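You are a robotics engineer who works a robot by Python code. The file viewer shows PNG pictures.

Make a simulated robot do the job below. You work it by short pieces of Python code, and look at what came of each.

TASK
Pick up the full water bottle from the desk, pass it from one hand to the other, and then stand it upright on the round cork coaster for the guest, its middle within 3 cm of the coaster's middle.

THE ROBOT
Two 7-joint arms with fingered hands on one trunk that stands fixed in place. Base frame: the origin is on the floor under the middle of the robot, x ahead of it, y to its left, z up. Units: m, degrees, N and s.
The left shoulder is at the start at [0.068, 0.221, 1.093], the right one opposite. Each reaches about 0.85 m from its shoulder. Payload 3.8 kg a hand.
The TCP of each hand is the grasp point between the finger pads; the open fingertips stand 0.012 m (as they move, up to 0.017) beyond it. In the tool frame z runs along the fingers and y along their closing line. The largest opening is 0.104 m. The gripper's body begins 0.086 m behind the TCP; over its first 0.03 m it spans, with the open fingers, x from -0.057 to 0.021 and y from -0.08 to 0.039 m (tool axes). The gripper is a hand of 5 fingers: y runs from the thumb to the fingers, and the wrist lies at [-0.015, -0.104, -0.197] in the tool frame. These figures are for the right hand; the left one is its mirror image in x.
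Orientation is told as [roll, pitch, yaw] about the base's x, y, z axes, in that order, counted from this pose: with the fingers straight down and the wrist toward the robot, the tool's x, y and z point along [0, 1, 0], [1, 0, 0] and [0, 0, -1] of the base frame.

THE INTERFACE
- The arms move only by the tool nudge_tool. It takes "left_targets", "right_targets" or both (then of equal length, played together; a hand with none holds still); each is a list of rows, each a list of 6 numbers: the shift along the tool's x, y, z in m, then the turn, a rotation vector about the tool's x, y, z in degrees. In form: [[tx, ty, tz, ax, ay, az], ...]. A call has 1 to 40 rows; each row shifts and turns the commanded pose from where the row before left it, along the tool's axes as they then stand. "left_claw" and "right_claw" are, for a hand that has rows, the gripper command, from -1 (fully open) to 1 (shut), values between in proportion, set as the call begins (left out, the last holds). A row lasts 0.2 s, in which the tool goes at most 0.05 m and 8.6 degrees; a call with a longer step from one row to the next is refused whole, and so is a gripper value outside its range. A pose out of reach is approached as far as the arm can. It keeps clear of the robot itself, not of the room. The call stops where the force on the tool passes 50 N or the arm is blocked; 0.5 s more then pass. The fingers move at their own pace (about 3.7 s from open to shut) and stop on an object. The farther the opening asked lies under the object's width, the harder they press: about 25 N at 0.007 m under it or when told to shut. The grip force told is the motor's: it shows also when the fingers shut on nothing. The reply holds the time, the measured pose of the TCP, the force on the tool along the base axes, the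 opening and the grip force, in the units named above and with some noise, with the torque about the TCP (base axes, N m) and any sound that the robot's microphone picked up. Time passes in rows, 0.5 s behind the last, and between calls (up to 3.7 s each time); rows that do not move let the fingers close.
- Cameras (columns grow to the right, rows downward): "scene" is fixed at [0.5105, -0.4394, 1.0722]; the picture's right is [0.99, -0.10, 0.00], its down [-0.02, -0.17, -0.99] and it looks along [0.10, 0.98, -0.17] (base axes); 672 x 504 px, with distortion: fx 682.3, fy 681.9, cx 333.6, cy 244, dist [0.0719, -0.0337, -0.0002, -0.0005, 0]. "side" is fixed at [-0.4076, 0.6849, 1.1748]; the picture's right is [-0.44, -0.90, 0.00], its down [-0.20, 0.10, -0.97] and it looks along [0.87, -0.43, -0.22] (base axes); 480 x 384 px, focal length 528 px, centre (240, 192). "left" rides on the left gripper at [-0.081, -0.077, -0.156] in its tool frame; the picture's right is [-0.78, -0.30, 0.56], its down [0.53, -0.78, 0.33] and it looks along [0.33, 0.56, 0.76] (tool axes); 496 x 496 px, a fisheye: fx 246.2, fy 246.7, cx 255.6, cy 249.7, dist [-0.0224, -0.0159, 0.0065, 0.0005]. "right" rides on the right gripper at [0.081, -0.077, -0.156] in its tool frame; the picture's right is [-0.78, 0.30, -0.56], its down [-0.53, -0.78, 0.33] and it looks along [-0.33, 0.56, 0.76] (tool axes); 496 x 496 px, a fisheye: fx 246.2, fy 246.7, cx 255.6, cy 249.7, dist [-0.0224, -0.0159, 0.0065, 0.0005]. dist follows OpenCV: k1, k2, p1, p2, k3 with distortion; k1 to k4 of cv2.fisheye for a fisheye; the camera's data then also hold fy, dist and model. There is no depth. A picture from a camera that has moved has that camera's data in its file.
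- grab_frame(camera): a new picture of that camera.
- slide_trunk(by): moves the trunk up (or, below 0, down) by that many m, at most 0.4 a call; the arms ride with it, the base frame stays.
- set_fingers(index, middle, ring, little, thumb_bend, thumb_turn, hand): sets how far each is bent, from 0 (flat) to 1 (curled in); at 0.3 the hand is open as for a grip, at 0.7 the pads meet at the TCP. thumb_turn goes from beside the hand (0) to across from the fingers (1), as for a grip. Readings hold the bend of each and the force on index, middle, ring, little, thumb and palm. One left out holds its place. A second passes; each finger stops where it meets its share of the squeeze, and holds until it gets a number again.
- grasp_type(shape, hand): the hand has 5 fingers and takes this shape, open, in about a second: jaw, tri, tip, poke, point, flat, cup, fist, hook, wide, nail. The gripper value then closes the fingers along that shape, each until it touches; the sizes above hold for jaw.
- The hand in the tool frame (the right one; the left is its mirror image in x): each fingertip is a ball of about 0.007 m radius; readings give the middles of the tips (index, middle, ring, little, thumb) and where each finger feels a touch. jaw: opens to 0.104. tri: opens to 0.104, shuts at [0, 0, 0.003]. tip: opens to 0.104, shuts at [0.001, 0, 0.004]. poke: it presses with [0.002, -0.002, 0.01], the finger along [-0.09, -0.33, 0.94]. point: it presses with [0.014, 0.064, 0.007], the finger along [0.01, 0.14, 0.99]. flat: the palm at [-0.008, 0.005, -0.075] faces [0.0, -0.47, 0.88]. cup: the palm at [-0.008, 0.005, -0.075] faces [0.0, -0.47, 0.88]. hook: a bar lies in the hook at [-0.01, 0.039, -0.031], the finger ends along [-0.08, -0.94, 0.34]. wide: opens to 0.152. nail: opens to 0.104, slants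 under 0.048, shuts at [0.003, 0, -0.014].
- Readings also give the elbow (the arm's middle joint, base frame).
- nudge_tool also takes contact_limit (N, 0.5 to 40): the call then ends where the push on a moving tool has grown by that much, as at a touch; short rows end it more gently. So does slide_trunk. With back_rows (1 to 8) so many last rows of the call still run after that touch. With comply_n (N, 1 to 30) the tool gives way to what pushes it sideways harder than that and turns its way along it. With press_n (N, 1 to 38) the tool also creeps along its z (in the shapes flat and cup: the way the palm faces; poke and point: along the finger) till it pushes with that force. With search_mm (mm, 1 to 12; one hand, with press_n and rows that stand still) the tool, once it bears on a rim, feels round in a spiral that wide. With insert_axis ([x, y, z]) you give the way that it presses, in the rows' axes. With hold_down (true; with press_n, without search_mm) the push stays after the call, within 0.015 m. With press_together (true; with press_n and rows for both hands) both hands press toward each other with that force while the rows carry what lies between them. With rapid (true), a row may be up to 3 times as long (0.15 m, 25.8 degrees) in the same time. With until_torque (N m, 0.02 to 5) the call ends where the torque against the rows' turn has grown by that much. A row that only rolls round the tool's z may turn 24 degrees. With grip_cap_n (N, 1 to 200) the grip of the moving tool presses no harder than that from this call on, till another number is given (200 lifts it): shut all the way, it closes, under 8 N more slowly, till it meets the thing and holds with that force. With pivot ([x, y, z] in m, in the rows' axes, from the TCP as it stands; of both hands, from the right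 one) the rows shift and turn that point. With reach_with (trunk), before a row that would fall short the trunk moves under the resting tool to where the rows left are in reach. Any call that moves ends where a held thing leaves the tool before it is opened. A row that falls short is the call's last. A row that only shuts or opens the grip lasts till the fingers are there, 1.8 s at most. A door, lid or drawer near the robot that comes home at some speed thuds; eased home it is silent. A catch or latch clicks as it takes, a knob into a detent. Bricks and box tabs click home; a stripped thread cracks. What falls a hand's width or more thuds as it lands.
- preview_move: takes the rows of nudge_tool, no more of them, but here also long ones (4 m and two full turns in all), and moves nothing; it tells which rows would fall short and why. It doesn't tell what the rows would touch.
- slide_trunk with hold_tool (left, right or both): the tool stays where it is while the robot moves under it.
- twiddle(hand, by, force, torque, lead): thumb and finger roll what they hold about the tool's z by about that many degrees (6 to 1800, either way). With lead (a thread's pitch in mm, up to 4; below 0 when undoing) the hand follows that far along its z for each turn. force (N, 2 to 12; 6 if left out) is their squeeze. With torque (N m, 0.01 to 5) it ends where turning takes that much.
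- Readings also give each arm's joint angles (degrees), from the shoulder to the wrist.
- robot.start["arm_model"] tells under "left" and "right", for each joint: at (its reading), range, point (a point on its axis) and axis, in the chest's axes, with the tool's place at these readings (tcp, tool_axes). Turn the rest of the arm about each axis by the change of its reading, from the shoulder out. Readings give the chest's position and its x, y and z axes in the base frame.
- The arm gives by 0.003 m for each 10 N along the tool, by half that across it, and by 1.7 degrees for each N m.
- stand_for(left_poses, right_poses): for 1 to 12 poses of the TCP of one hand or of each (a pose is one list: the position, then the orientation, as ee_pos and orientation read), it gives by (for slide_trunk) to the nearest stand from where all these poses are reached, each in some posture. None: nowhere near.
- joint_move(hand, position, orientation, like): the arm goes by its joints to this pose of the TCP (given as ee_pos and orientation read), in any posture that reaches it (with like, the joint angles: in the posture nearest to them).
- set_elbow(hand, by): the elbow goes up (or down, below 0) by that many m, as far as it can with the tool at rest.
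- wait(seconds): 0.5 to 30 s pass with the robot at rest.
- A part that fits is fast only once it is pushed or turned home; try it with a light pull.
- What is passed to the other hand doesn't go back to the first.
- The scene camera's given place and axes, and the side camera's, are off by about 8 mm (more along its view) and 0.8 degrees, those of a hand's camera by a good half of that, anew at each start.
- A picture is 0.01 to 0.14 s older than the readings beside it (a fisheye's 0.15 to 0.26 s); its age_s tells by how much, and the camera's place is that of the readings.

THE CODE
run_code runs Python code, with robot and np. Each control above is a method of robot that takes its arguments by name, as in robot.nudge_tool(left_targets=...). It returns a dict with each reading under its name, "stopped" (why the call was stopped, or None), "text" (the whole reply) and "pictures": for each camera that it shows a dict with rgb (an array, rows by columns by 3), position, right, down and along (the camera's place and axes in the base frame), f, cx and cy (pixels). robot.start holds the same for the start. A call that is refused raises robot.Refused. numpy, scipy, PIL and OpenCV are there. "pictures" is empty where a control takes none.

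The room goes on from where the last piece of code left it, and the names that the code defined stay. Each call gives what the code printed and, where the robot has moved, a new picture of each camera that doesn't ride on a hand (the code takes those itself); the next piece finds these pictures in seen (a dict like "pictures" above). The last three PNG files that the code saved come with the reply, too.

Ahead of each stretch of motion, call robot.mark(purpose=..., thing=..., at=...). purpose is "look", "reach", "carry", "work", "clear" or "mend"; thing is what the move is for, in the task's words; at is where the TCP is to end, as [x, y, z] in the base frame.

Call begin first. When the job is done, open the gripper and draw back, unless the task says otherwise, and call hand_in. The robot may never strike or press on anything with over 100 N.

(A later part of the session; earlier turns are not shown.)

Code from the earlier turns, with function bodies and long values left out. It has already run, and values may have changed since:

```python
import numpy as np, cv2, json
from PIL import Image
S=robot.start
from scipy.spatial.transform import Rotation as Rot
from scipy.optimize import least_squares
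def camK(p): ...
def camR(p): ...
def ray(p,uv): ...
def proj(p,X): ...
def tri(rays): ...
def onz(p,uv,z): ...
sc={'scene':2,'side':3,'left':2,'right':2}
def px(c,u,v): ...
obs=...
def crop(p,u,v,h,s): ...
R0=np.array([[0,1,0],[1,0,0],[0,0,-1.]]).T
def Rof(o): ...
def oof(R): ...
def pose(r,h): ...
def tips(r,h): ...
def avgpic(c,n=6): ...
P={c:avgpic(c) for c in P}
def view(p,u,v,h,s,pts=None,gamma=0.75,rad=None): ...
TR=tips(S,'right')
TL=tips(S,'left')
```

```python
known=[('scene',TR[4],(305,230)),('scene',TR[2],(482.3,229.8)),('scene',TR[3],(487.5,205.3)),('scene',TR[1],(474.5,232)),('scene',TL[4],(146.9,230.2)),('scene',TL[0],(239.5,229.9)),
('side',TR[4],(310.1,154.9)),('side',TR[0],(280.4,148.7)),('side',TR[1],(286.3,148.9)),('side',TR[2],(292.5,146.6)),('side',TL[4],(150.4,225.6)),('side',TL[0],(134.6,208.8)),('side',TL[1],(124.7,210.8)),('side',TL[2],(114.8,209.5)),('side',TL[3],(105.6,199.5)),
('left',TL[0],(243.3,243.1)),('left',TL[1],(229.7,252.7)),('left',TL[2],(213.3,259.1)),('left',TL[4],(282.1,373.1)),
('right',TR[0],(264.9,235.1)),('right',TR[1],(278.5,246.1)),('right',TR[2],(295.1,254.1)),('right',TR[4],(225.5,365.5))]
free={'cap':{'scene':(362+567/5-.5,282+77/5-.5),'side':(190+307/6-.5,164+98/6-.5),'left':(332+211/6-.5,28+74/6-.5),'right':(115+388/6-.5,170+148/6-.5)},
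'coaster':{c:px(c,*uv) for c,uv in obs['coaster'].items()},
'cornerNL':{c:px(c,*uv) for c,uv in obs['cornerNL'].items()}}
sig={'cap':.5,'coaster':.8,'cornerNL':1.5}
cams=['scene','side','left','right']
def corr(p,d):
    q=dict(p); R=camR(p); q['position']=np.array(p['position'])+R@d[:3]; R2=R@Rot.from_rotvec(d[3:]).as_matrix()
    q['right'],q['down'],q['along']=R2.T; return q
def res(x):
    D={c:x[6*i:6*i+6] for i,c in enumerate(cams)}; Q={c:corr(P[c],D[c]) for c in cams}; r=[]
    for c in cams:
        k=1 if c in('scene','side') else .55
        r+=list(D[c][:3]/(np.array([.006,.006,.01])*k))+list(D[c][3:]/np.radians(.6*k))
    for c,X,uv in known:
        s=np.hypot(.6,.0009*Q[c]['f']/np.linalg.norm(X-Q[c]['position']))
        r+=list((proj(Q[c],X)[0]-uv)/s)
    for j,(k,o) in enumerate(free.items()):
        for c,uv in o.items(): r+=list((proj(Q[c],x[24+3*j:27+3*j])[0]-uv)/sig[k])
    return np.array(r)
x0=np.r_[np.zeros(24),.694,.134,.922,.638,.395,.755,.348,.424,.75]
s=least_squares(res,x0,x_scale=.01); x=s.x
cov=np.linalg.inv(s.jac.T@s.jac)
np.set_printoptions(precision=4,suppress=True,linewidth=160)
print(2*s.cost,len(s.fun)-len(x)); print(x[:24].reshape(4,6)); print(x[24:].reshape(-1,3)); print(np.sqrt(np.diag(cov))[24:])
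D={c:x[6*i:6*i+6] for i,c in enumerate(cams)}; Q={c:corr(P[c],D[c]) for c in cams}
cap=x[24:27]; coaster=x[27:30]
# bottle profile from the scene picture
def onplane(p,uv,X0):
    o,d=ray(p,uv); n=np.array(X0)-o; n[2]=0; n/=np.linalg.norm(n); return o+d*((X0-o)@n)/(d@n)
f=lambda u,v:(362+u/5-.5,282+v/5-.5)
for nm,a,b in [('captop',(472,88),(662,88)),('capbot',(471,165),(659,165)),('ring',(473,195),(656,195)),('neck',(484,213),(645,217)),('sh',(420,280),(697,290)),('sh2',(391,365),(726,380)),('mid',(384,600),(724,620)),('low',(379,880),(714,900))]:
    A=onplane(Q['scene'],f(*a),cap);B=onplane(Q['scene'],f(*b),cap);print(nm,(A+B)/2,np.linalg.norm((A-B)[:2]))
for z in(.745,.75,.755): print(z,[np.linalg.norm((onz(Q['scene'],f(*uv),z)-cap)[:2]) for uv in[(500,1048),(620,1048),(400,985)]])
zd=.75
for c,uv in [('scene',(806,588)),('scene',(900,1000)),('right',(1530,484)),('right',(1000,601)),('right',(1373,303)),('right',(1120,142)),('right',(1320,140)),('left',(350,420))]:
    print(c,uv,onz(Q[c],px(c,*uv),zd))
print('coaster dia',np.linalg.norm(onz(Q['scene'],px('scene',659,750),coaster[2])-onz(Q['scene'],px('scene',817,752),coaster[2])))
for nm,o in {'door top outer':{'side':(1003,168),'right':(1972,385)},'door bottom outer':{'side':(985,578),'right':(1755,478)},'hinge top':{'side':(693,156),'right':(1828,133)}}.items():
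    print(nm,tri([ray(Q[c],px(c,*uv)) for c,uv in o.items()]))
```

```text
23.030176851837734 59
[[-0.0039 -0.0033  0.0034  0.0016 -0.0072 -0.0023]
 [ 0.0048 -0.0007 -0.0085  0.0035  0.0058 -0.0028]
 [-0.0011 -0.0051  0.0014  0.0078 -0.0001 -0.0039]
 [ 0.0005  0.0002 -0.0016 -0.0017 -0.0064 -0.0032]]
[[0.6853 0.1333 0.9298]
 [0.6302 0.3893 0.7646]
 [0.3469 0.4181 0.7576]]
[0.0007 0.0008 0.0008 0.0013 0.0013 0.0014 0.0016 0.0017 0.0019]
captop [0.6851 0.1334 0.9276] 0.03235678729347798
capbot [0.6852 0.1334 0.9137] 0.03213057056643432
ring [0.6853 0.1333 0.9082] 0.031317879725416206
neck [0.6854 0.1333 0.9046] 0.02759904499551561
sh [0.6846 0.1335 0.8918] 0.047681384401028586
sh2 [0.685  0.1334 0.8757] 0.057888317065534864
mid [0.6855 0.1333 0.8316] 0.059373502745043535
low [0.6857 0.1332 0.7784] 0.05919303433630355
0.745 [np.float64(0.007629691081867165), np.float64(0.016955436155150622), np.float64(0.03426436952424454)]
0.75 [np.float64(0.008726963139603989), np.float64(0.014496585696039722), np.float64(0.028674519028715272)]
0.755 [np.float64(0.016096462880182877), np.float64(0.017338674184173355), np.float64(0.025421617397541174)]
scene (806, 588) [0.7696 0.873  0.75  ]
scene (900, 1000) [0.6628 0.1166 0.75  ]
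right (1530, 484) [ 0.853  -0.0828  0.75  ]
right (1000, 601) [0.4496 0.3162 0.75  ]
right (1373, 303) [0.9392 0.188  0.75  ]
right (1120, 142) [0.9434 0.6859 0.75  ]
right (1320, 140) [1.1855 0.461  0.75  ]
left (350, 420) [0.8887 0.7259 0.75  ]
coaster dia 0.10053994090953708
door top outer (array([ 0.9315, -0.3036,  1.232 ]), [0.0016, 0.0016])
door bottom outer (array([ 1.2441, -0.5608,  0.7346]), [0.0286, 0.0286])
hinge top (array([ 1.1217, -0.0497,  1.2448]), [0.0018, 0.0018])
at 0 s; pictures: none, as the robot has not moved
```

```python
from scipy.spatial.transform import Slerp
def rows_from(p0,Rr0,poses):
    rows=[];p,R=p0,Rr0
    for p1,R1 in poses:
        rows.append([float(v) for v in np.r_[R.T@(p1-p),Rot.from_matrix(R.T@R1).as_rotvec(degrees=True)]]);p,R=p1,R1
    return rows
def slerp(Ra,Rb,t): return Ra@Rot.from_rotvec(t*Rot.from_matrix(Ra.T@Rb).as_rotvec()).as_matrix()
def line(pa,Ra,pb,Rb,n): return [(pa+(pb-pa)*t,slerp(Ra,Rb,t)) for t in np.linspace(0,1,n+1)[1:]]
def sideR(h,az,pitch=0):
    a=np.radians(az);b=np.radians(pitch)
    z=np.array([np.cos(a)*np.cos(b),np.sin(a)*np.cos(b),-np.sin(b)])
    y=np.array([-np.sin(a),np.cos(a),0])*(1 if h=='left' else -1)
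    return np.array([np.cross(y,z),y,z]).T
pR,RR=pose(S,'right');pL,RL=pose(S,'left')
g=np.array([.6853,.1333,.929])
for yaw in(0,15,25,35):
    r=robot.preview_move(right_targets=rows_from(pR,RR,line(pR,RR,g+[0,0,.04],Rof([0,0,yaw]),6)+[(g,Rof([0,0,yaw]))]))
    print(yaw,r['text'])
print({k:v for k,v in r.items() if k!='text'})
print(robot.stand_for(right_poses=[list(g)+[0,0,22]])['text'])
for az in(-20,-45,-70):
    Rs=sideR('left',az,10); H=np.array([.60,.25,.90]);C=np.array([.63,.389,.84])
    r=robot.preview_move(left_targets=rows_from(pL,RL,line(pL,RL,H-.09*Rs[:,2],Rs,16)+line(H-.09*Rs[:,2],Rs,H,Rs,3)+line(H,Rs,C,Rs,5)))
    print(az,oof(Rs),r['text'])
```

```text
0 every row is in reach
right fingertips at the last pose, as now bent (base frame): [[0.744, 0.138, 0.927], [0.745, 0.121, 0.926], [0.745, 0.104, 0.93], [0.743, 0.089, 0.949], [0.627, 0.132, 0.928]]
15 every row is in reach
right fingertips at the last pose, as now bent (base frame): [[0.74, 0.153, 0.927], [0.746, 0.136, 0.926], [0.75, 0.12, 0.93], [0.752, 0.105, 0.949], [0.629, 0.117, 0.928]]
25 every row is in reach
right fingertips at the last pose, as now bent (base frame): [[0.736, 0.162, 0.927], [0.744, 0.147, 0.926], [0.751, 0.131, 0.93], [0.756, 0.117, 0.949], [0.632, 0.107, 0.928]]
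35 every row is in reach
right fingertips at the last pose, as now bent (base frame): [[0.73, 0.17, 0.927], [0.74, 0.157, 0.926], [0.75, 0.143, 0.93], [0.757, 0.129, 0.949], [0.637, 0.098, 0.928]]
{'stopped': None, 'every row is in reach': '', 'right fingertips at the last pose, as now bent (base frame)': [[0.73, 0.17, 0.927], [0.74, 0.157, 0.926], [0.75, 0.143, 0.93], [0.757, 0.129, 0.949], [0.637, 0.098, 0.928]], 'pictures': {}}
by: -0.1
-20 [-80.   0.  70.] every row is in reach
left fingertips at the last pose, as now bent (base frame): [[0.654, 0.441, 0.846], [0.652, 0.442, 0.829], [0.646, 0.446, 0.813], [0.625, 0.45, 0.802], [0.611, 0.332, 0.841]]
-45 [-80.   0.  45.] every row is in reach
left fingertips at the last pose, as now bent (base frame): [[0.674, 0.426, 0.847], [0.673, 0.428, 0.83], [0.669, 0.433, 0.814], [0.652, 0.446, 0.802], [0.589, 0.345, 0.841]]
-70 [-80.   0.  20.] every row is in reach
left fingertips at the last pose, as now bent (base frame): [[0.685, 0.403, 0.846], [0.686, 0.406, 0.829], [0.684, 0.412, 0.813], [0.674, 0.431, 0.802], [0.575, 0.366, 0.84]]
at 0 s; pictures: scene, side
```

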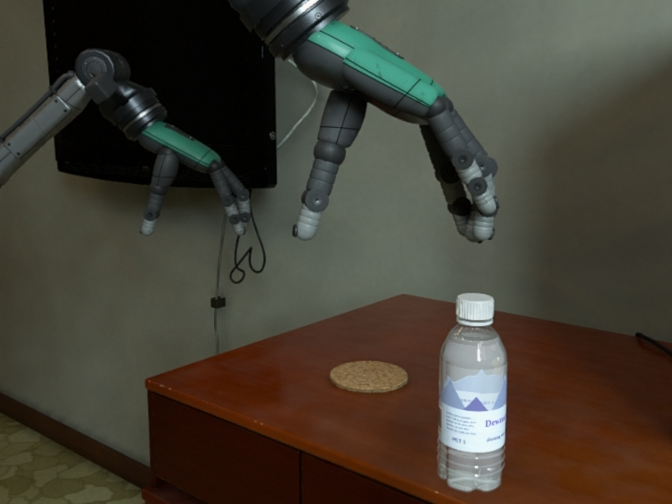

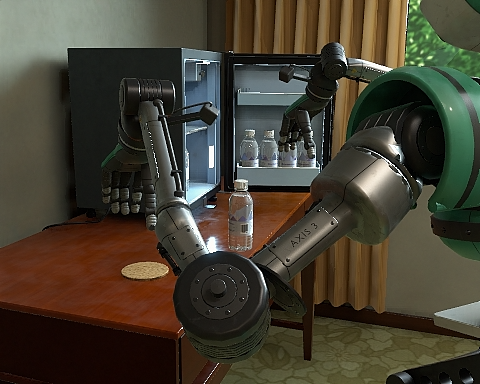

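```python
AM=S['arm_model']; CP=np.array(S['chest position']); CA=np.array(S['chest axes']).T
def fk(h,q):
    m=AM[h];R=np.eye(3);t=np.zeros(3);pts=[];ax=[]
    for i in range(7):
        a=np.array(m['axis'][i]);a=a/np.linalg.norm(a);p=np.array(m['point'][i])
        pts.append(CP+CA@(R@p+t));ax.append(CA@R@a)
        Ri=Rot.from_rotvec(a*np.radians(q[i]-m['at'][i])).as_matrix()
        t=t+R@(p-Ri@p);R=R@Ri
    return CP+CA@(R@np.array(m['tcp'])+t),CA@R@np.array(m['tool_axes']).T,np.array(pts),np.array(ax)
def track(h,q,poses,pr=2):
    q=np.array(q,float)
    for k,(p1,R1) in enumerate(poses):
        for it in range(60):
            p,R,pts,ax=fk(h,q)
            e=np.r_[p1-p,.3*Rot.from_matrix(R1@R.T).as_rotvec()]
            J=np.vstack([np.cross(ax,p-pts).T,.3*ax.T])
            q+=np.degrees(.4*J.T@np.linalg.solve(J@J.T+1e-5*np.eye(6),e))
        if k%pr==0 or k==len(poses)-1: print(k,q.round(0),'el',pts[3].round(3),'wr',pts[5].round(3),round(np.linalg.norm(e),4))
    return q
Rg=Rof([0,0,28])
track('right',S['right_joint angles'],line(pR,RR,g+[0,0,.04],Rg,6)+[(g,Rg)]+line(g+[0,0,.05],Rg,np.array([.61,.22,.99]),Rg,4))
for az in(-15,-45,-65):
    print(az);Rs=sideR('left',az,10); H=np.array([.61,.22,.895]);C=np.array([.63,.389,.84])
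    track('left',S['left_joint angles'],line(pL,RL,H-.09*Rs[:,2],Rs,16)+line(H-.09*Rs[:,2],Rs,H,Rs,3)+line(H,Rs,C,Rs,6)+line(C,Rs,C-.11*Rs[:,2]+[0,0,.03],Rs,3),3)
```

```text
0 [ 106.   12.  -78.   80. -121.   86. -119.] el [ 0.359 -0.254  1.12 ] wr [0.504 0.032 1.198] 0.0
2 [ 105.    5.  -78.   67. -119.   77. -133.] el [ 0.361 -0.22   1.114] wr [0.541 0.047 1.185] 0.0
4 [ 104.   -4.  -76.   48. -115.   69. -150.] el [ 0.358 -0.173  1.111] wr [0.58  0.063 1.172] 0.0
6 [ 100.  -10.  -76.   36. -114.   62. -160.] el [ 0.351 -0.142  1.092] wr [0.6   0.071 1.126] 0.0
8 [ 106.  -14.  -76.   39. -114.   68. -154.] el [ 0.345 -0.124  1.12 ] wr [0.563 0.114 1.182] 0.0
10 [ 107.  -18.  -76.   42. -115.   70. -147.] el [ 0.336 -0.105  1.124] wr [0.525 0.158 1.187] 0.0
-15
0 [ -3.  51.  47. 125.  66. -91.  10.] el [0.045 0.462 0.927] wr [0.3   0.464 1.135] 0.0
3 [ -3.  40.  44. 132.  58. -83.  25.] el [0.036 0.426 0.885] wr [0.286 0.436 1.099] 0.0
6 [ -4.  28.  38. 139.  45. -73.  40.] el [0.025 0.373 0.845] wr [0.277 0.393 1.056] 0.0
9 [ -4.  12.  26. 144.  24. -62.  53.] el [0.016 0.293 0.813] wr [0.275 0.337 1.011] 0.0
12 [ -5.  -9.  13. 143.   1. -48.  63.] el [0.011 0.181 0.807] wr [0.285 0.269 0.967] 0.0
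15 [ -7. -35.   4. 136. -20. -26.  72.] el [0.017 0.056 0.855] wr [0.307 0.193 0.93 ] 0.0
18 [ 11. -39.  12. 118. -28. -22.  73.] el [0.094 0.041 0.862] wr [0.393 0.17  0.914] 0.0
21 [ 14. -22.  19. 113. -13. -25.  75.] el [0.109 0.123 0.819] wr [0.403 0.254 0.887] 0.0
24 [ 16.  -5.  23. 103.  -0. -23.  78.] el [0.117 0.205 0.803] wr [0.413 0.339 0.859] 0.0
27 [ -1.  -1.  28. 126.  11. -32.  79.] el [0.027 0.232 0.802] wr [0.308 0.367 0.909] 0.0
-45
0 [ -3.  53.  47. 123.  68. -92.   9.] el [0.049 0.466 0.932] wr [0.306 0.471 1.137] 0.0
3 [  0.  46.  43. 124.  67. -85.  19.] el [0.051 0.444 0.903] wr [0.308 0.468 1.107] 0.0
6 [  1.  37.  39. 125.  65. -77.  29.] el [0.051 0.412 0.87 ] wr [0.31  0.456 1.069] 0.0
9 [  2.  26.  35. 127.  60. -68.  37.] el [0.05  0.366 0.838] wr [0.314 0.432 1.024] 0.0
12 [  3.  14.  29. 128.  53. -57.  44.] el [0.05  0.307 0.813] wr [0.321 0.396 0.977] 0.0
15 [  3.   1.  24. 126.  46. -46.  48.] el [0.053 0.237 0.8  ] wr [0.334 0.348 0.93 ] 0.0
18 [ 12.  -6.  14. 116.  33. -41.  49.] el [0.1   0.198 0.802] wr [0.397 0.285 0.914] 0.0
21 [ 14.   7.  20. 106.  52. -38.  41.] el [0.106 0.265 0.805] wr [0.407 0.37  0.887] 0.0
24 [ 17.  16.  25.  90.  72. -37.  26.] el [0.121 0.315 0.819] wr [0.417 0.454 0.859] 0.0
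27 [  8.  23.  38.  98.  81. -48.  28.] el [0.076 0.351 0.83 ] wr [0.34  0.531 0.909] 0.0
-65
0 [ -2.  54.  46. 122.  69. -92.   8.] el [0.051 0.469 0.936] wr [0.311 0.475 1.139] 0.0
3 [  2.  50.  41. 118.  73. -86.  15.] el [0.063 0.458 0.919] wr [0.328 0.486 1.112] 0.0
6 [  6.  44.  36. 115.  75. -79.  22.] el [0.073 0.438 0.895] wr [0.343 0.489 1.076] 0.0
9 [  9.  37.  32. 112.  76. -72.  27.] el [0.083 0.409 0.868] wr [0.359 0.482 1.032] 0.0
12 [ 11.  28.  28. 109.  77. -64.  30.] el [0.093 0.371 0.842] wr [0.376 0.465 0.982] 0.0
15 [ 14.  19.  25. 106.  78. -56.  31.] el [0.104 0.325 0.821] wr [0.395 0.435 0.93 ] 0.0
18 [ 17.  13.  14. 105.  66. -48.  35.] el [0.125 0.291 0.813] wr [0.432 0.354 0.914] 0.0
21 [ 21.  18.  21.  91.  81. -53.  21.] el [0.141 0.321 0.826] wr [0.442 0.439 0.887] 0.0
24 [ 29.  24.  25.  70.  90. -60.   6.] el [0.172 0.35  0.85 ] wr [0.452 0.523 0.859] 0.0
27 [ 30.  35.  32.  65.  95. -70.   7.] el [0.163 0.401 0.881] wr [0.406 0.621 0.909] 0.0
at 0 s; pictures: none, as the robot has not moved
```

```python
def ease(n):
    t=np.linspace(0,1,n+1)[1:]; return 3*t**2-2*t**3
def bez(pts,t):
    pts=[np.array(p,float) for p in pts]
    while len(pts)>1: pts=[a+(b-a)*t for a,b in zip(pts[:-1],pts[1:])]
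    return pts[0]
def curve(pts,Ra,Rb,n): return [(bez(pts,t),slerp(Ra,Rb,t)) for t in ease(n)]
cmd={'right':(pR,RR),'left':(pL,RL)}
def go(right=None,left=None,**kw):
    global last
    a={}
    if right: a['right_targets']=rows_from(*cmd['right'],right)
    if left: a['left_targets']=rows_from(*cmd['left'],left)
    last=r=robot.nudge_tool(**a,**kw)
    for h,ps in(('right',right),('left',left)):
        if ps: cmd[h]=pose(r,h) if r['stopped'] else ps[-1]
    print(r['text']); return r
def pics(cs=cams,n=4): return {c:corr(avgpic(c,n),D[c]) for c in cs}
def circ(c,r,n=24): return np.array([np.array(c)+[r*np.cos(a),r*np.sin(a),0] for a in np.linspace(0,2*np.pi,n,endpoint=False)])
def vat(p,X,h,s,pts=None,rad=None):
    u,v=proj(p,X)[0]; return view(p,u,v,h,s,pts,rad=rad)
Rg=Rof([0,0,15])
G=np.array([cap[0],cap[1],.9285])+.0025*Rg[:,0]
robot.mark(purpose='reach',thing='water bottle',at=[float(v) for v in G])
r=robot.grasp_type(shape='tri',hand='right'); print(r['right_fingertips'])
pre=G+[0,0,.03]
r=go(right=curve([pR,pre+[-.005,-.005,.04],pre],RR,Rg,9),right_claw=-0.3)
Q=pics(['scene','side','right'])
pts=np.vstack([tips(r,'right'),circ(cap,.016)])
Image.fromarray(np.hstack([vat(Q['scene'],cap,90,5,pts),vat(Q['right'],cap,90,5,pts)])).save('a.png')
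Image.fromarray(vat(Q['side'],cap,45,10,pts)).save('b.png')
```

```text
[[0.0093, 0.0574, 0.0031], [-0.0091, 0.0589, 0.0044], [-0.0252, -0.0085, -0.0497], [-0.037, -0.0091, -0.0558], [0.0003, -0.0589, 0.0021]]
t: 3.2
left_ee_pos: [0.4097, 0.4559, 0.9471]
left_orientation: [0.1, 0.2, 0.1]
left_wrist_force: [0.5, -0.4, 0.3]
left_wrist_torque: [0.01, 0.02, -0.03]
left_finger_gap: 0.1037
left_grip_force: 0.0
left_shape: jaw
left_bend: [0.3, 0.3, 0.3, 0.3, 0.3, 0.97]
left_finger forces: [0.1, 0.1, 0.0, 0.0, 0.1, 0.0]
left_fingertips: [[-0.0056, 0.0584, 0.0027], [0.011, 0.0589, 0.0043], [0.028, 0.0597, -0.0003], [0.0432, 0.0574, -0.0189], [0.0002, -0.059, 0.002]]
left_joint angles: [-3.6, 54.3, 47.9, 123.4, 67.2, -93.5, 4.8]
left_elbow: [0.0487, 0.4712, 0.9438]
right_ee_pos: [0.6866, 0.134, 0.9598]
right_orientation: [0.2, 0.0, 14.8]
right_wrist_force: [0.5, 0.8, 0.3]
right_wrist_torque: [-0.04, -0.06, 0.01]
right_finger_gap: 0.0687
right_grip_force: 0.0
right_shape: tri
right_bend: [0.44, 0.44, 0.95, 0.96, 0.44, 0.99]
right_finger forces: [0.0, 0.1, 0.0, 0.0, 0.0, 0.1]
right_fingertips: [[0.009, 0.0406, 0.0038], [-0.0093, 0.0408, 0.0045], [-0.0244, -0.0076, -0.0553], [-0.0362, -0.0081, -0.0621], [0.0001, -0.0419, 0.0029]]
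right_joint angles: [106.8, -13.7, -84.3, 32.6, -111.4, 65.4, -145.0]
right_elbow: [0.3461, -0.1235, 1.1177]
right joints allow a turn about the tool's z of: [10.0, -20.0]
trunk travel left (down, up): [-0.177, 0.28]
chest position: [0.0299, -0.0001, 1.1002]
chest axes: [[0.9789, 0.0, -0.2043], [0.0, 1.0, -0.0001], [0.2043, 0.0001, 0.9789]]
at 3 s; pictures: scene, side, a.png, b.png
```

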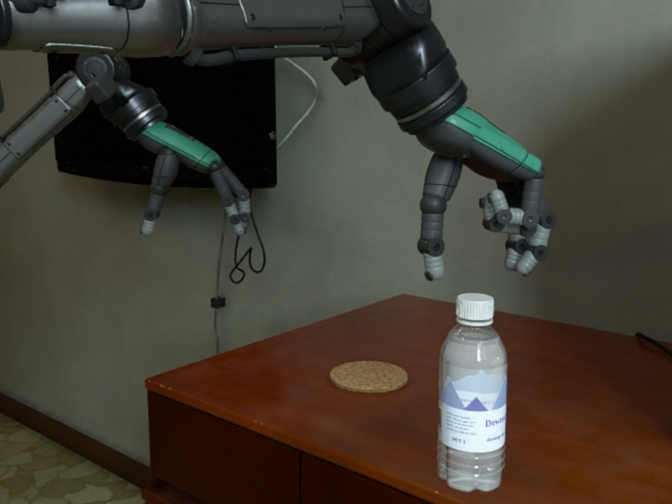

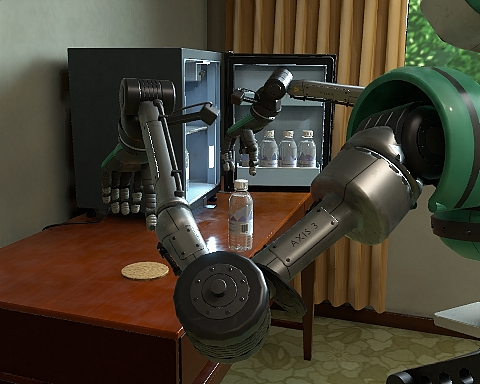

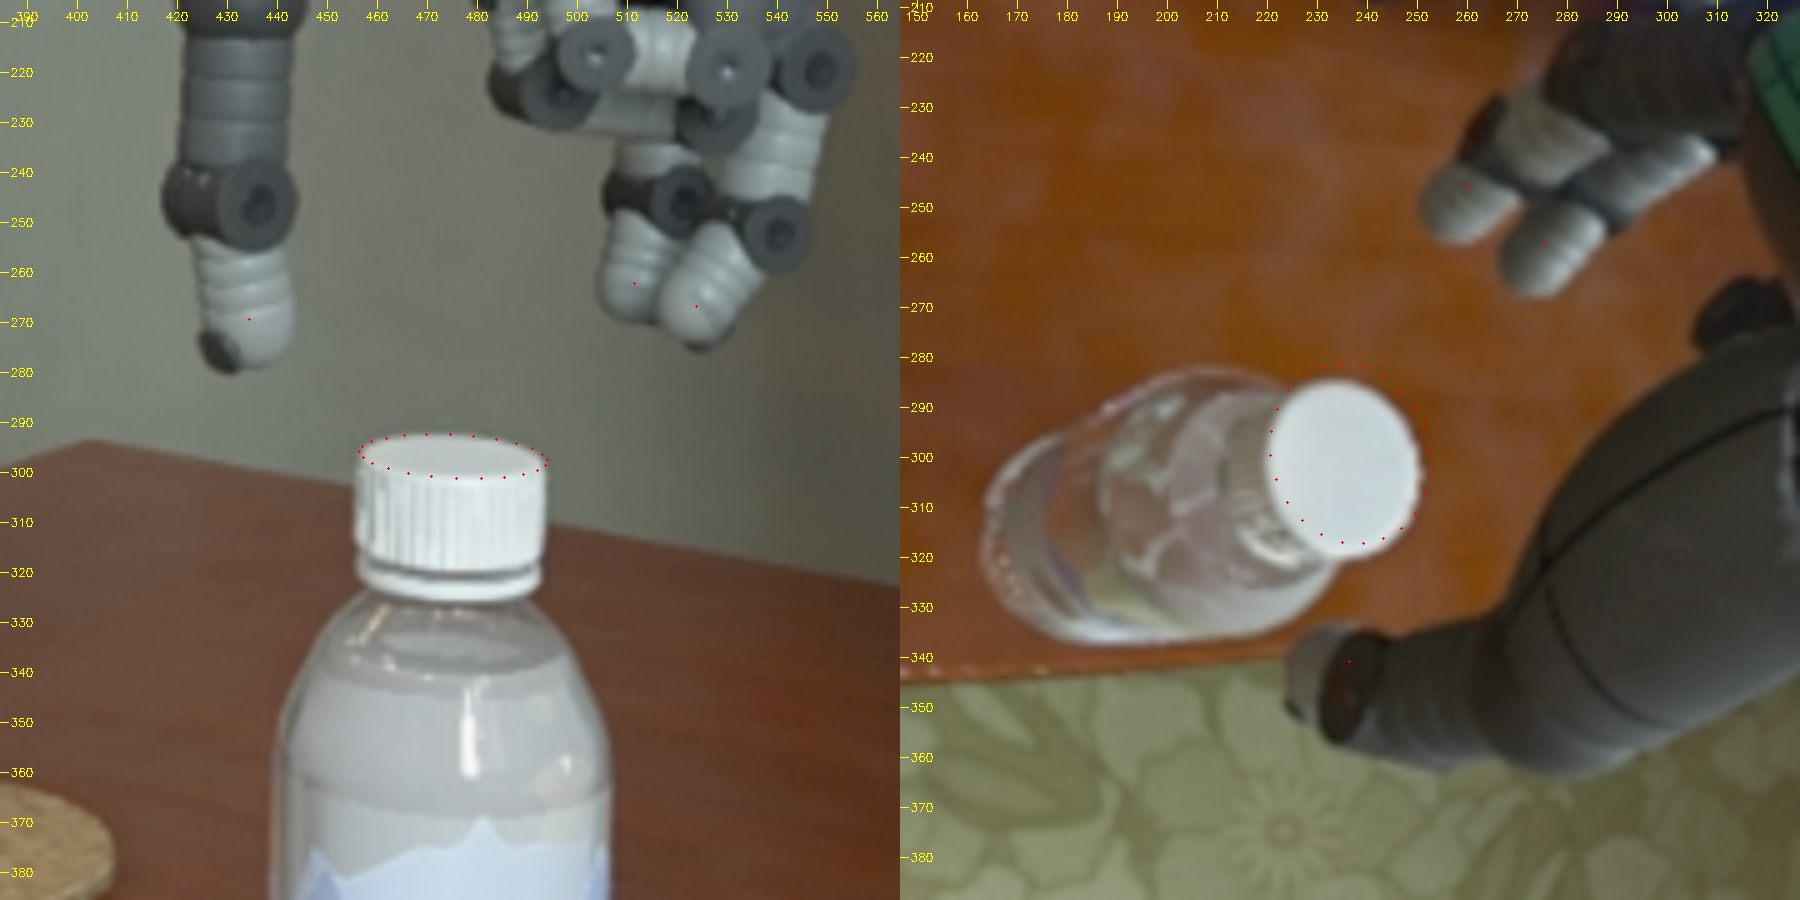

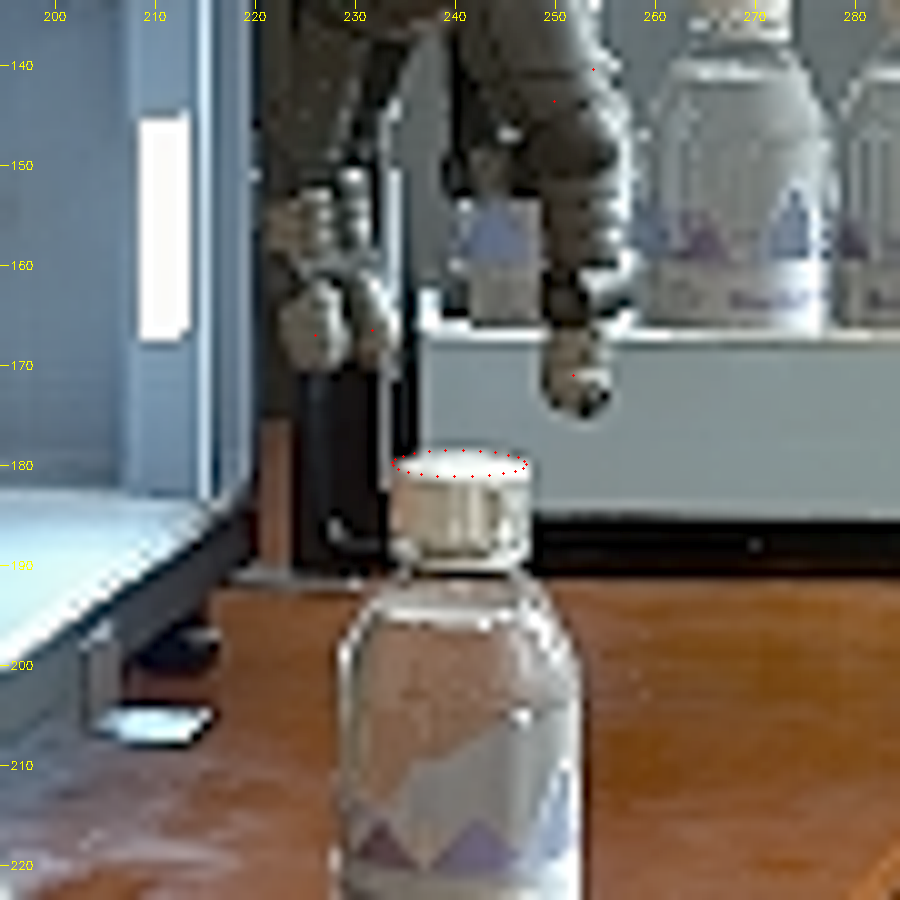

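```python
rr=robot.grab_frame(camera='right'); print([k for k in rr.keys()]); 
for i in range(3):
    rr=robot.grab_frame(camera='right'); p=rr['pictures']['right']; print(p['position'],p['along'],rr.get('right_ee_pos'),rr.get('right_orientation'),rr.get('right_finger_gap'))
def toolcam(h):
    p0,R_=pose(S,h); q=corr(P[h],D[h]); q['position']=R_.T@(q['position']-p0)
    for k in('right','down','along'): q[k]=R_.T@q[k]
    return q
TC={h:toolcam(h) for h in('left','right')}
print(TC['right']['position'],proj(TC['right'],np.array(r['right_fingertips'])))
u0,v0=[int(a) for a in proj(Q['right'],cap)[0]]
uv=(u0-90+(1344-900)/5-.5,v0-90+470/5-.5); print(uv)
print('tool',onz(TC['right'],uv,.0295),'base',onz(Q['right'],uv,cap[2]))
print(tri([ray(Q['right'],uv),ray(Q['scene'],free['cap']['scene']),ray(Q['side'],free['cap']['side'])]))
print(cmd['right'][0],cmd['right'][0]+Rg@onz(TC['right'],uv,.029))
```

```text
['stopped', 'text', 'taken', 'pictures']
[0.5906 0.191  1.1135] [ 0.6197 -0.1805 -0.7638] None None None
[0.5906 0.191  1.1135] [ 0.6197 -0.1805 -0.7638] None None None
[0.5906 0.191  1.1135] [ 0.6197 -0.1805 -0.7638] None None None
[ 0.0794 -0.0775 -0.158 ] [[256.6686 248.7655]
 [272.22   259.9051]
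 [325.3102 304.2187]
 [343.9373 310.3619]
 [232.8144 343.212 ]]
(235.3, 302.5)
tool [-0.0016 -0.0018  0.0295] base [0.6817 0.1328 0.9298]
(array([0.6837, 0.1328, 0.9296]), [0.0017, 0.0012, 0.0008])
[0.6847 0.1357 0.9585] [0.6831 0.1339 0.9295]
at 3 s; pictures: none, as the robot has not moved
```

```python
p0=cmd['right'][0]; G=p0+Rg@np.array([-.0018,-.0012,.0345])
robot.mark(purpose='reach',thing='water bottle',at=[float(v) for v in G])
r=go(right=curve([p0,G],Rg,Rg,3)+[(G,Rg)]*6,right_claw=1,grip_cap_n=22)
Q=pics(['scene','side','right'])
pts=np.vstack([tips(r,'right'),circ(cap,.016)])
Image.fromarray(np.hstack([vat(Q['scene'],cap,90,5,pts),vat(Q['right'],cap,90,5,pts)])).save('a.png')
```

```text
t: 6.2
left_ee_pos: [0.4099, 0.4555, 0.9474]
left_orientation: [0.1, 0.2, 0.1]
left_wrist_force: [0.0, -0.7, -0.6]
left_mean force: [-0.08, -0.22, 0.01]
left_wrist_torque: [0.03, -0.01, 0.04]
left_finger_gap: 0.1037
left_grip_force: 0.0
left_shape: jaw
left_bend: [0.3, 0.3, 0.3, 0.3, 0.3, 0.97]
left_finger forces: [0.0, 0.1, 0.1, 0.0, 0.0, 0.0]
left_fingertips: [[-0.0056, 0.0584, 0.0027], [0.011, 0.0589, 0.0043], [0.028, 0.0597, -0.0003], [0.0432, 0.0574, -0.0189], [0.0002, -0.059, 0.002]]
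left_joint angles: [-3.5, 54.4, 47.9, 123.4, 67.2, -93.5, 5.0]
left_elbow: [0.0487, 0.4712, 0.9438]
right_ee_pos: [0.6857, 0.1325, 0.9251]
right_orientation: [0.1, -0.1, 14.7]
right_wrist_force: [0.7, 0.3, -0.4]
right_mean force: [0.44, 0.29, 0.14]
right_wrist_torque: [0.03, -0.08, 0.04]
right_finger_gap: 0.0185
right_grip_force: 21.8
right_shape: tri
right_bend: [0.62, 0.64, 1.0, 1.0, 0.59, 1.0]
right_finger forces: [11.8, 10.8, 0.1, 0.0, 21.7, 0.0]
right_fingertips: [[0.0088, 0.0155, 0.0046], [-0.0088, 0.016, 0.004], [-0.0259, -0.0053, -0.0635], [-0.0369, -0.0058, -0.0688], [-0.0001, -0.0211, 0.0034]]
right_touch: [[0.0079, 0.0132, 0.0035], [-0.0064, 0.0122, 0.0034], -, -, [0.0005, -0.0162, 0.003]]
right_joint angles: [103.8, -10.9, -86.5, 37.8, -113.3, 63.2, -141.4]
right_elbow: [0.3484, -0.1359, 1.1019]
right joints allow a turn about the tool's z of: [20.0, -20.0]
trunk travel left (down, up): [-0.177, 0.28]
chest position: [0.03, 0.0001, 1.1002]
chest axes: [[0.9789, -0.0001, -0.2045], [0.0, 1.0, -0.0003], [0.2045, 0.0003, 0.9789]]
at 6 s; pictures: scene, side, a.png
```

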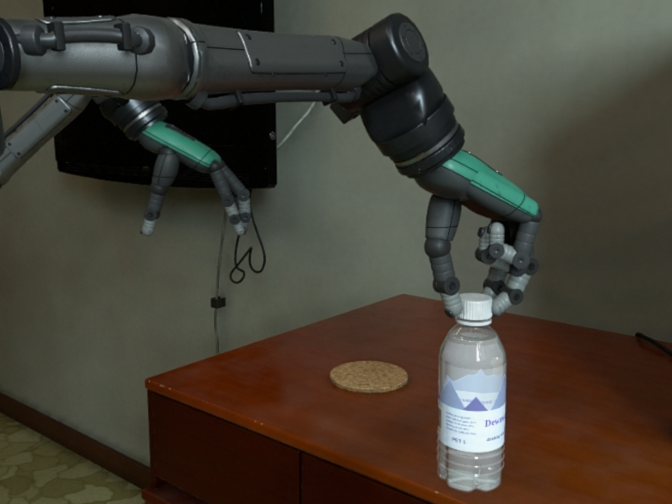

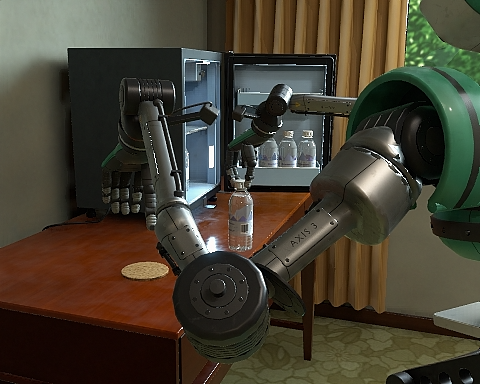

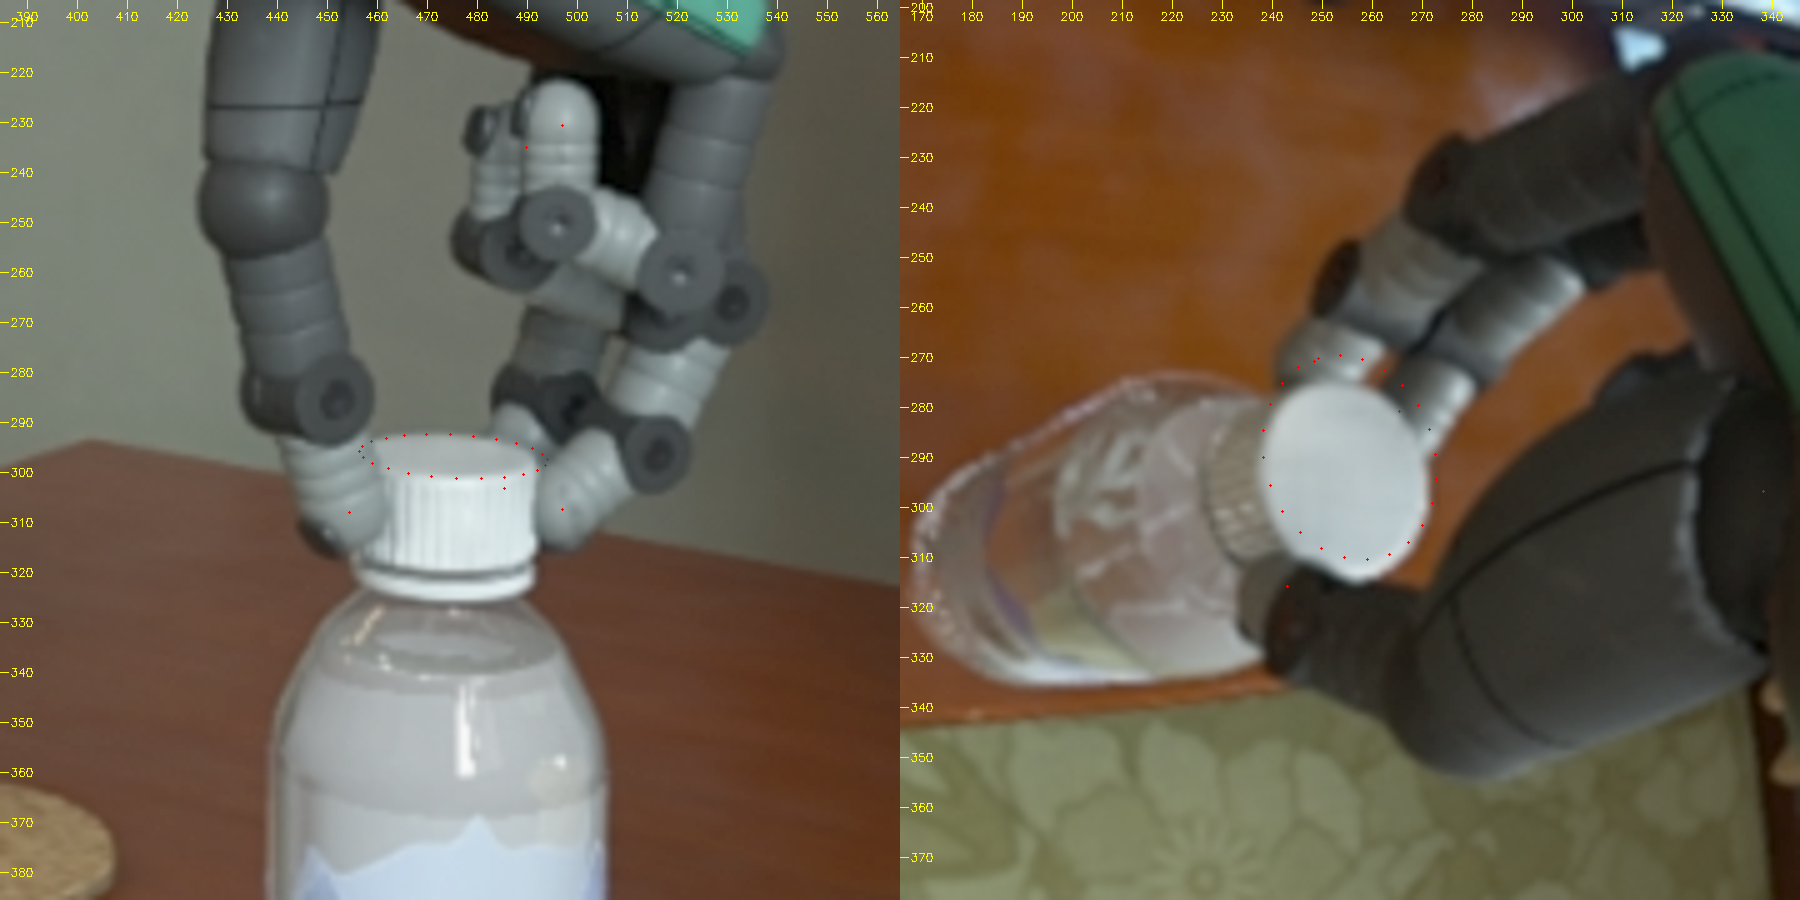

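```python
HR=np.array([.625,.213,G[2]+.06])
Rs=sideR('left',-60,8)
zh=np.array([Rs[0,2],Rs[1,2],0]);zh/=np.linalg.norm(zh)
HL=np.array([HR[0]-.001,HR[1]-.001,.759+.06+.08])+.003*zh
preL=HL-.075*Rs[:,2]
n=19
rp=curve([G,G+[0,0,.05],G+[0,0,.065],HR],Rg,Rg,n)
lp=curve([pL,pL+[.06,-.04,0],preL-.05*Rs[:,2],preL],RL,Rs,n)
rl=np.array(rows_from(*cmd['left'],lp)); print(np.linalg.norm(rl[:,3:],axis=1).max(),np.linalg.norm(rl[:,:3],axis=1).max())
pv=robot.preview_move(right_targets=rows_from(*cmd['right'],rp),left_targets=rl.tolist()); print(pv['text'])
if 'every row is in reach' in pv['text']:
    robot.mark(purpose='carry',thing='water bottle',at=[float(v) for v in HR])
    r=go(right=rp,left=lp)
    Q=pics()
    pr,Rr=pose(r,'right'); c1=pr+Rr@[0,-.002,-.0047]
    pts=np.vstack([tips(r,'right'),tips(r,'left'),circ(c1,.016),circ(c1-[0,0,.054],.0295),circ(c1-[0,0,.155],.0295)])
    mid=c1-[0,0,.08]
    Image.fromarray(np.hstack([vat(Q['scene'],mid,112,4,pts),vat(Q['left'],mid,112,4,pts)])).save('a.png')
    Image.fromarray(np.hstack([vat(Q['side'],mid,56,8,pts),vat(Q['right'],mid,112,4,pts)])).save('b.png')
```

```text
6.821439355557652 0.023533034652941463
every row is in reach
left fingertips at the last pose, as now bent (base frame): [[0.64, 0.298, 0.916], [0.64, 0.3, 0.899], [0.638, 0.306, 0.883], [0.625, 0.322, 0.871], [0.537, 0.242, 0.91]]
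right fingertips at the last pose, as now bent (base frame): [[0.639, 0.224, 0.981], [0.643, 0.207, 0.981], [0.626, 0.186, 1.049], [0.629, 0.174, 1.054], [0.605, 0.206, 0.982]]
t: 11.2
left_ee_pos: [0.5881, 0.274, 0.9095]
left_orientation: [-82.1, 0.0, 29.9]
left_wrist_force: [0.5, 1.2, -0.3]
left_wrist_torque: [-0.03, -0.02, -0.03]
left_finger_gap: 0.1037
left_grip_force: 0.0
left_shape: jaw
left_bend: [0.3, 0.3, 0.3, 0.3, 0.3, 0.97]
left_finger forces: [0.0, 0.0, 0.0, 0.0, 0.1, 0.0]
left_fingertips: [[-0.0056, 0.0584, 0.0027], [0.011, 0.0589, 0.0043], [0.028, 0.0597, -0.0003], [0.0432, 0.0574, -0.0189], [0.0002, -0.059, 0.002]]
left_joint angles: [12.3, 15.6, 19.8, 109.1, 70.4, -47.1, 36.9]
left_elbow: [0.0979, 0.309, 0.8141]
right_ee_pos: [0.6257, 0.2125, 0.9847]
right_orientation: [0.1, 0.0, 14.7]
right_wrist_force: [0.3, -0.2, -4.0]
right_wrist_torque: [-0.01, -0.01, 0.02]
right_finger_gap: 0.0178
right_grip_force: 22.1
right_shape: tri
right_bend: [0.62, 0.64, 1.0, 1.0, 0.59, 1.0]
right_finger forces: [11.3, 9.7, 0.0, 0.0, 21.7, 0.1]
right_fingertips: [[0.0101, 0.0163, 0.0041], [-0.0092, 0.0147, 0.0036], [-0.0253, -0.0043, -0.0647], [-0.0379, -0.0053, -0.071], [0.0018, -0.0207, 0.0028]]
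right_touch: [[0.0088, 0.0123, 0.0034], [-0.0067, 0.0108, 0.0033], -, -, [0.0018, -0.0175, 0.003]]
right_joint angles: [111.0, -22.0, -85.2, 33.8, -111.4, 70.3, -135.7]
right_elbow: [0.322, -0.0842, 1.1397]
left joints allow a turn about the tool's z of: [180.0, -160.0]
right joints allow a turn about the tool's z of: [0.0, -30.0]
trunk travel left (down, up): [-0.177, 0.28]
chest position: [0.0303, 0.0001, 1.1002]
chest axes: [[0.9788, -0.0001, -0.2048], [0.0, 1.0, -0.0003], [0.2048, 0.0003, 0.9788]]
at 11 s; pictures: scene, side, a.png, b.png
```

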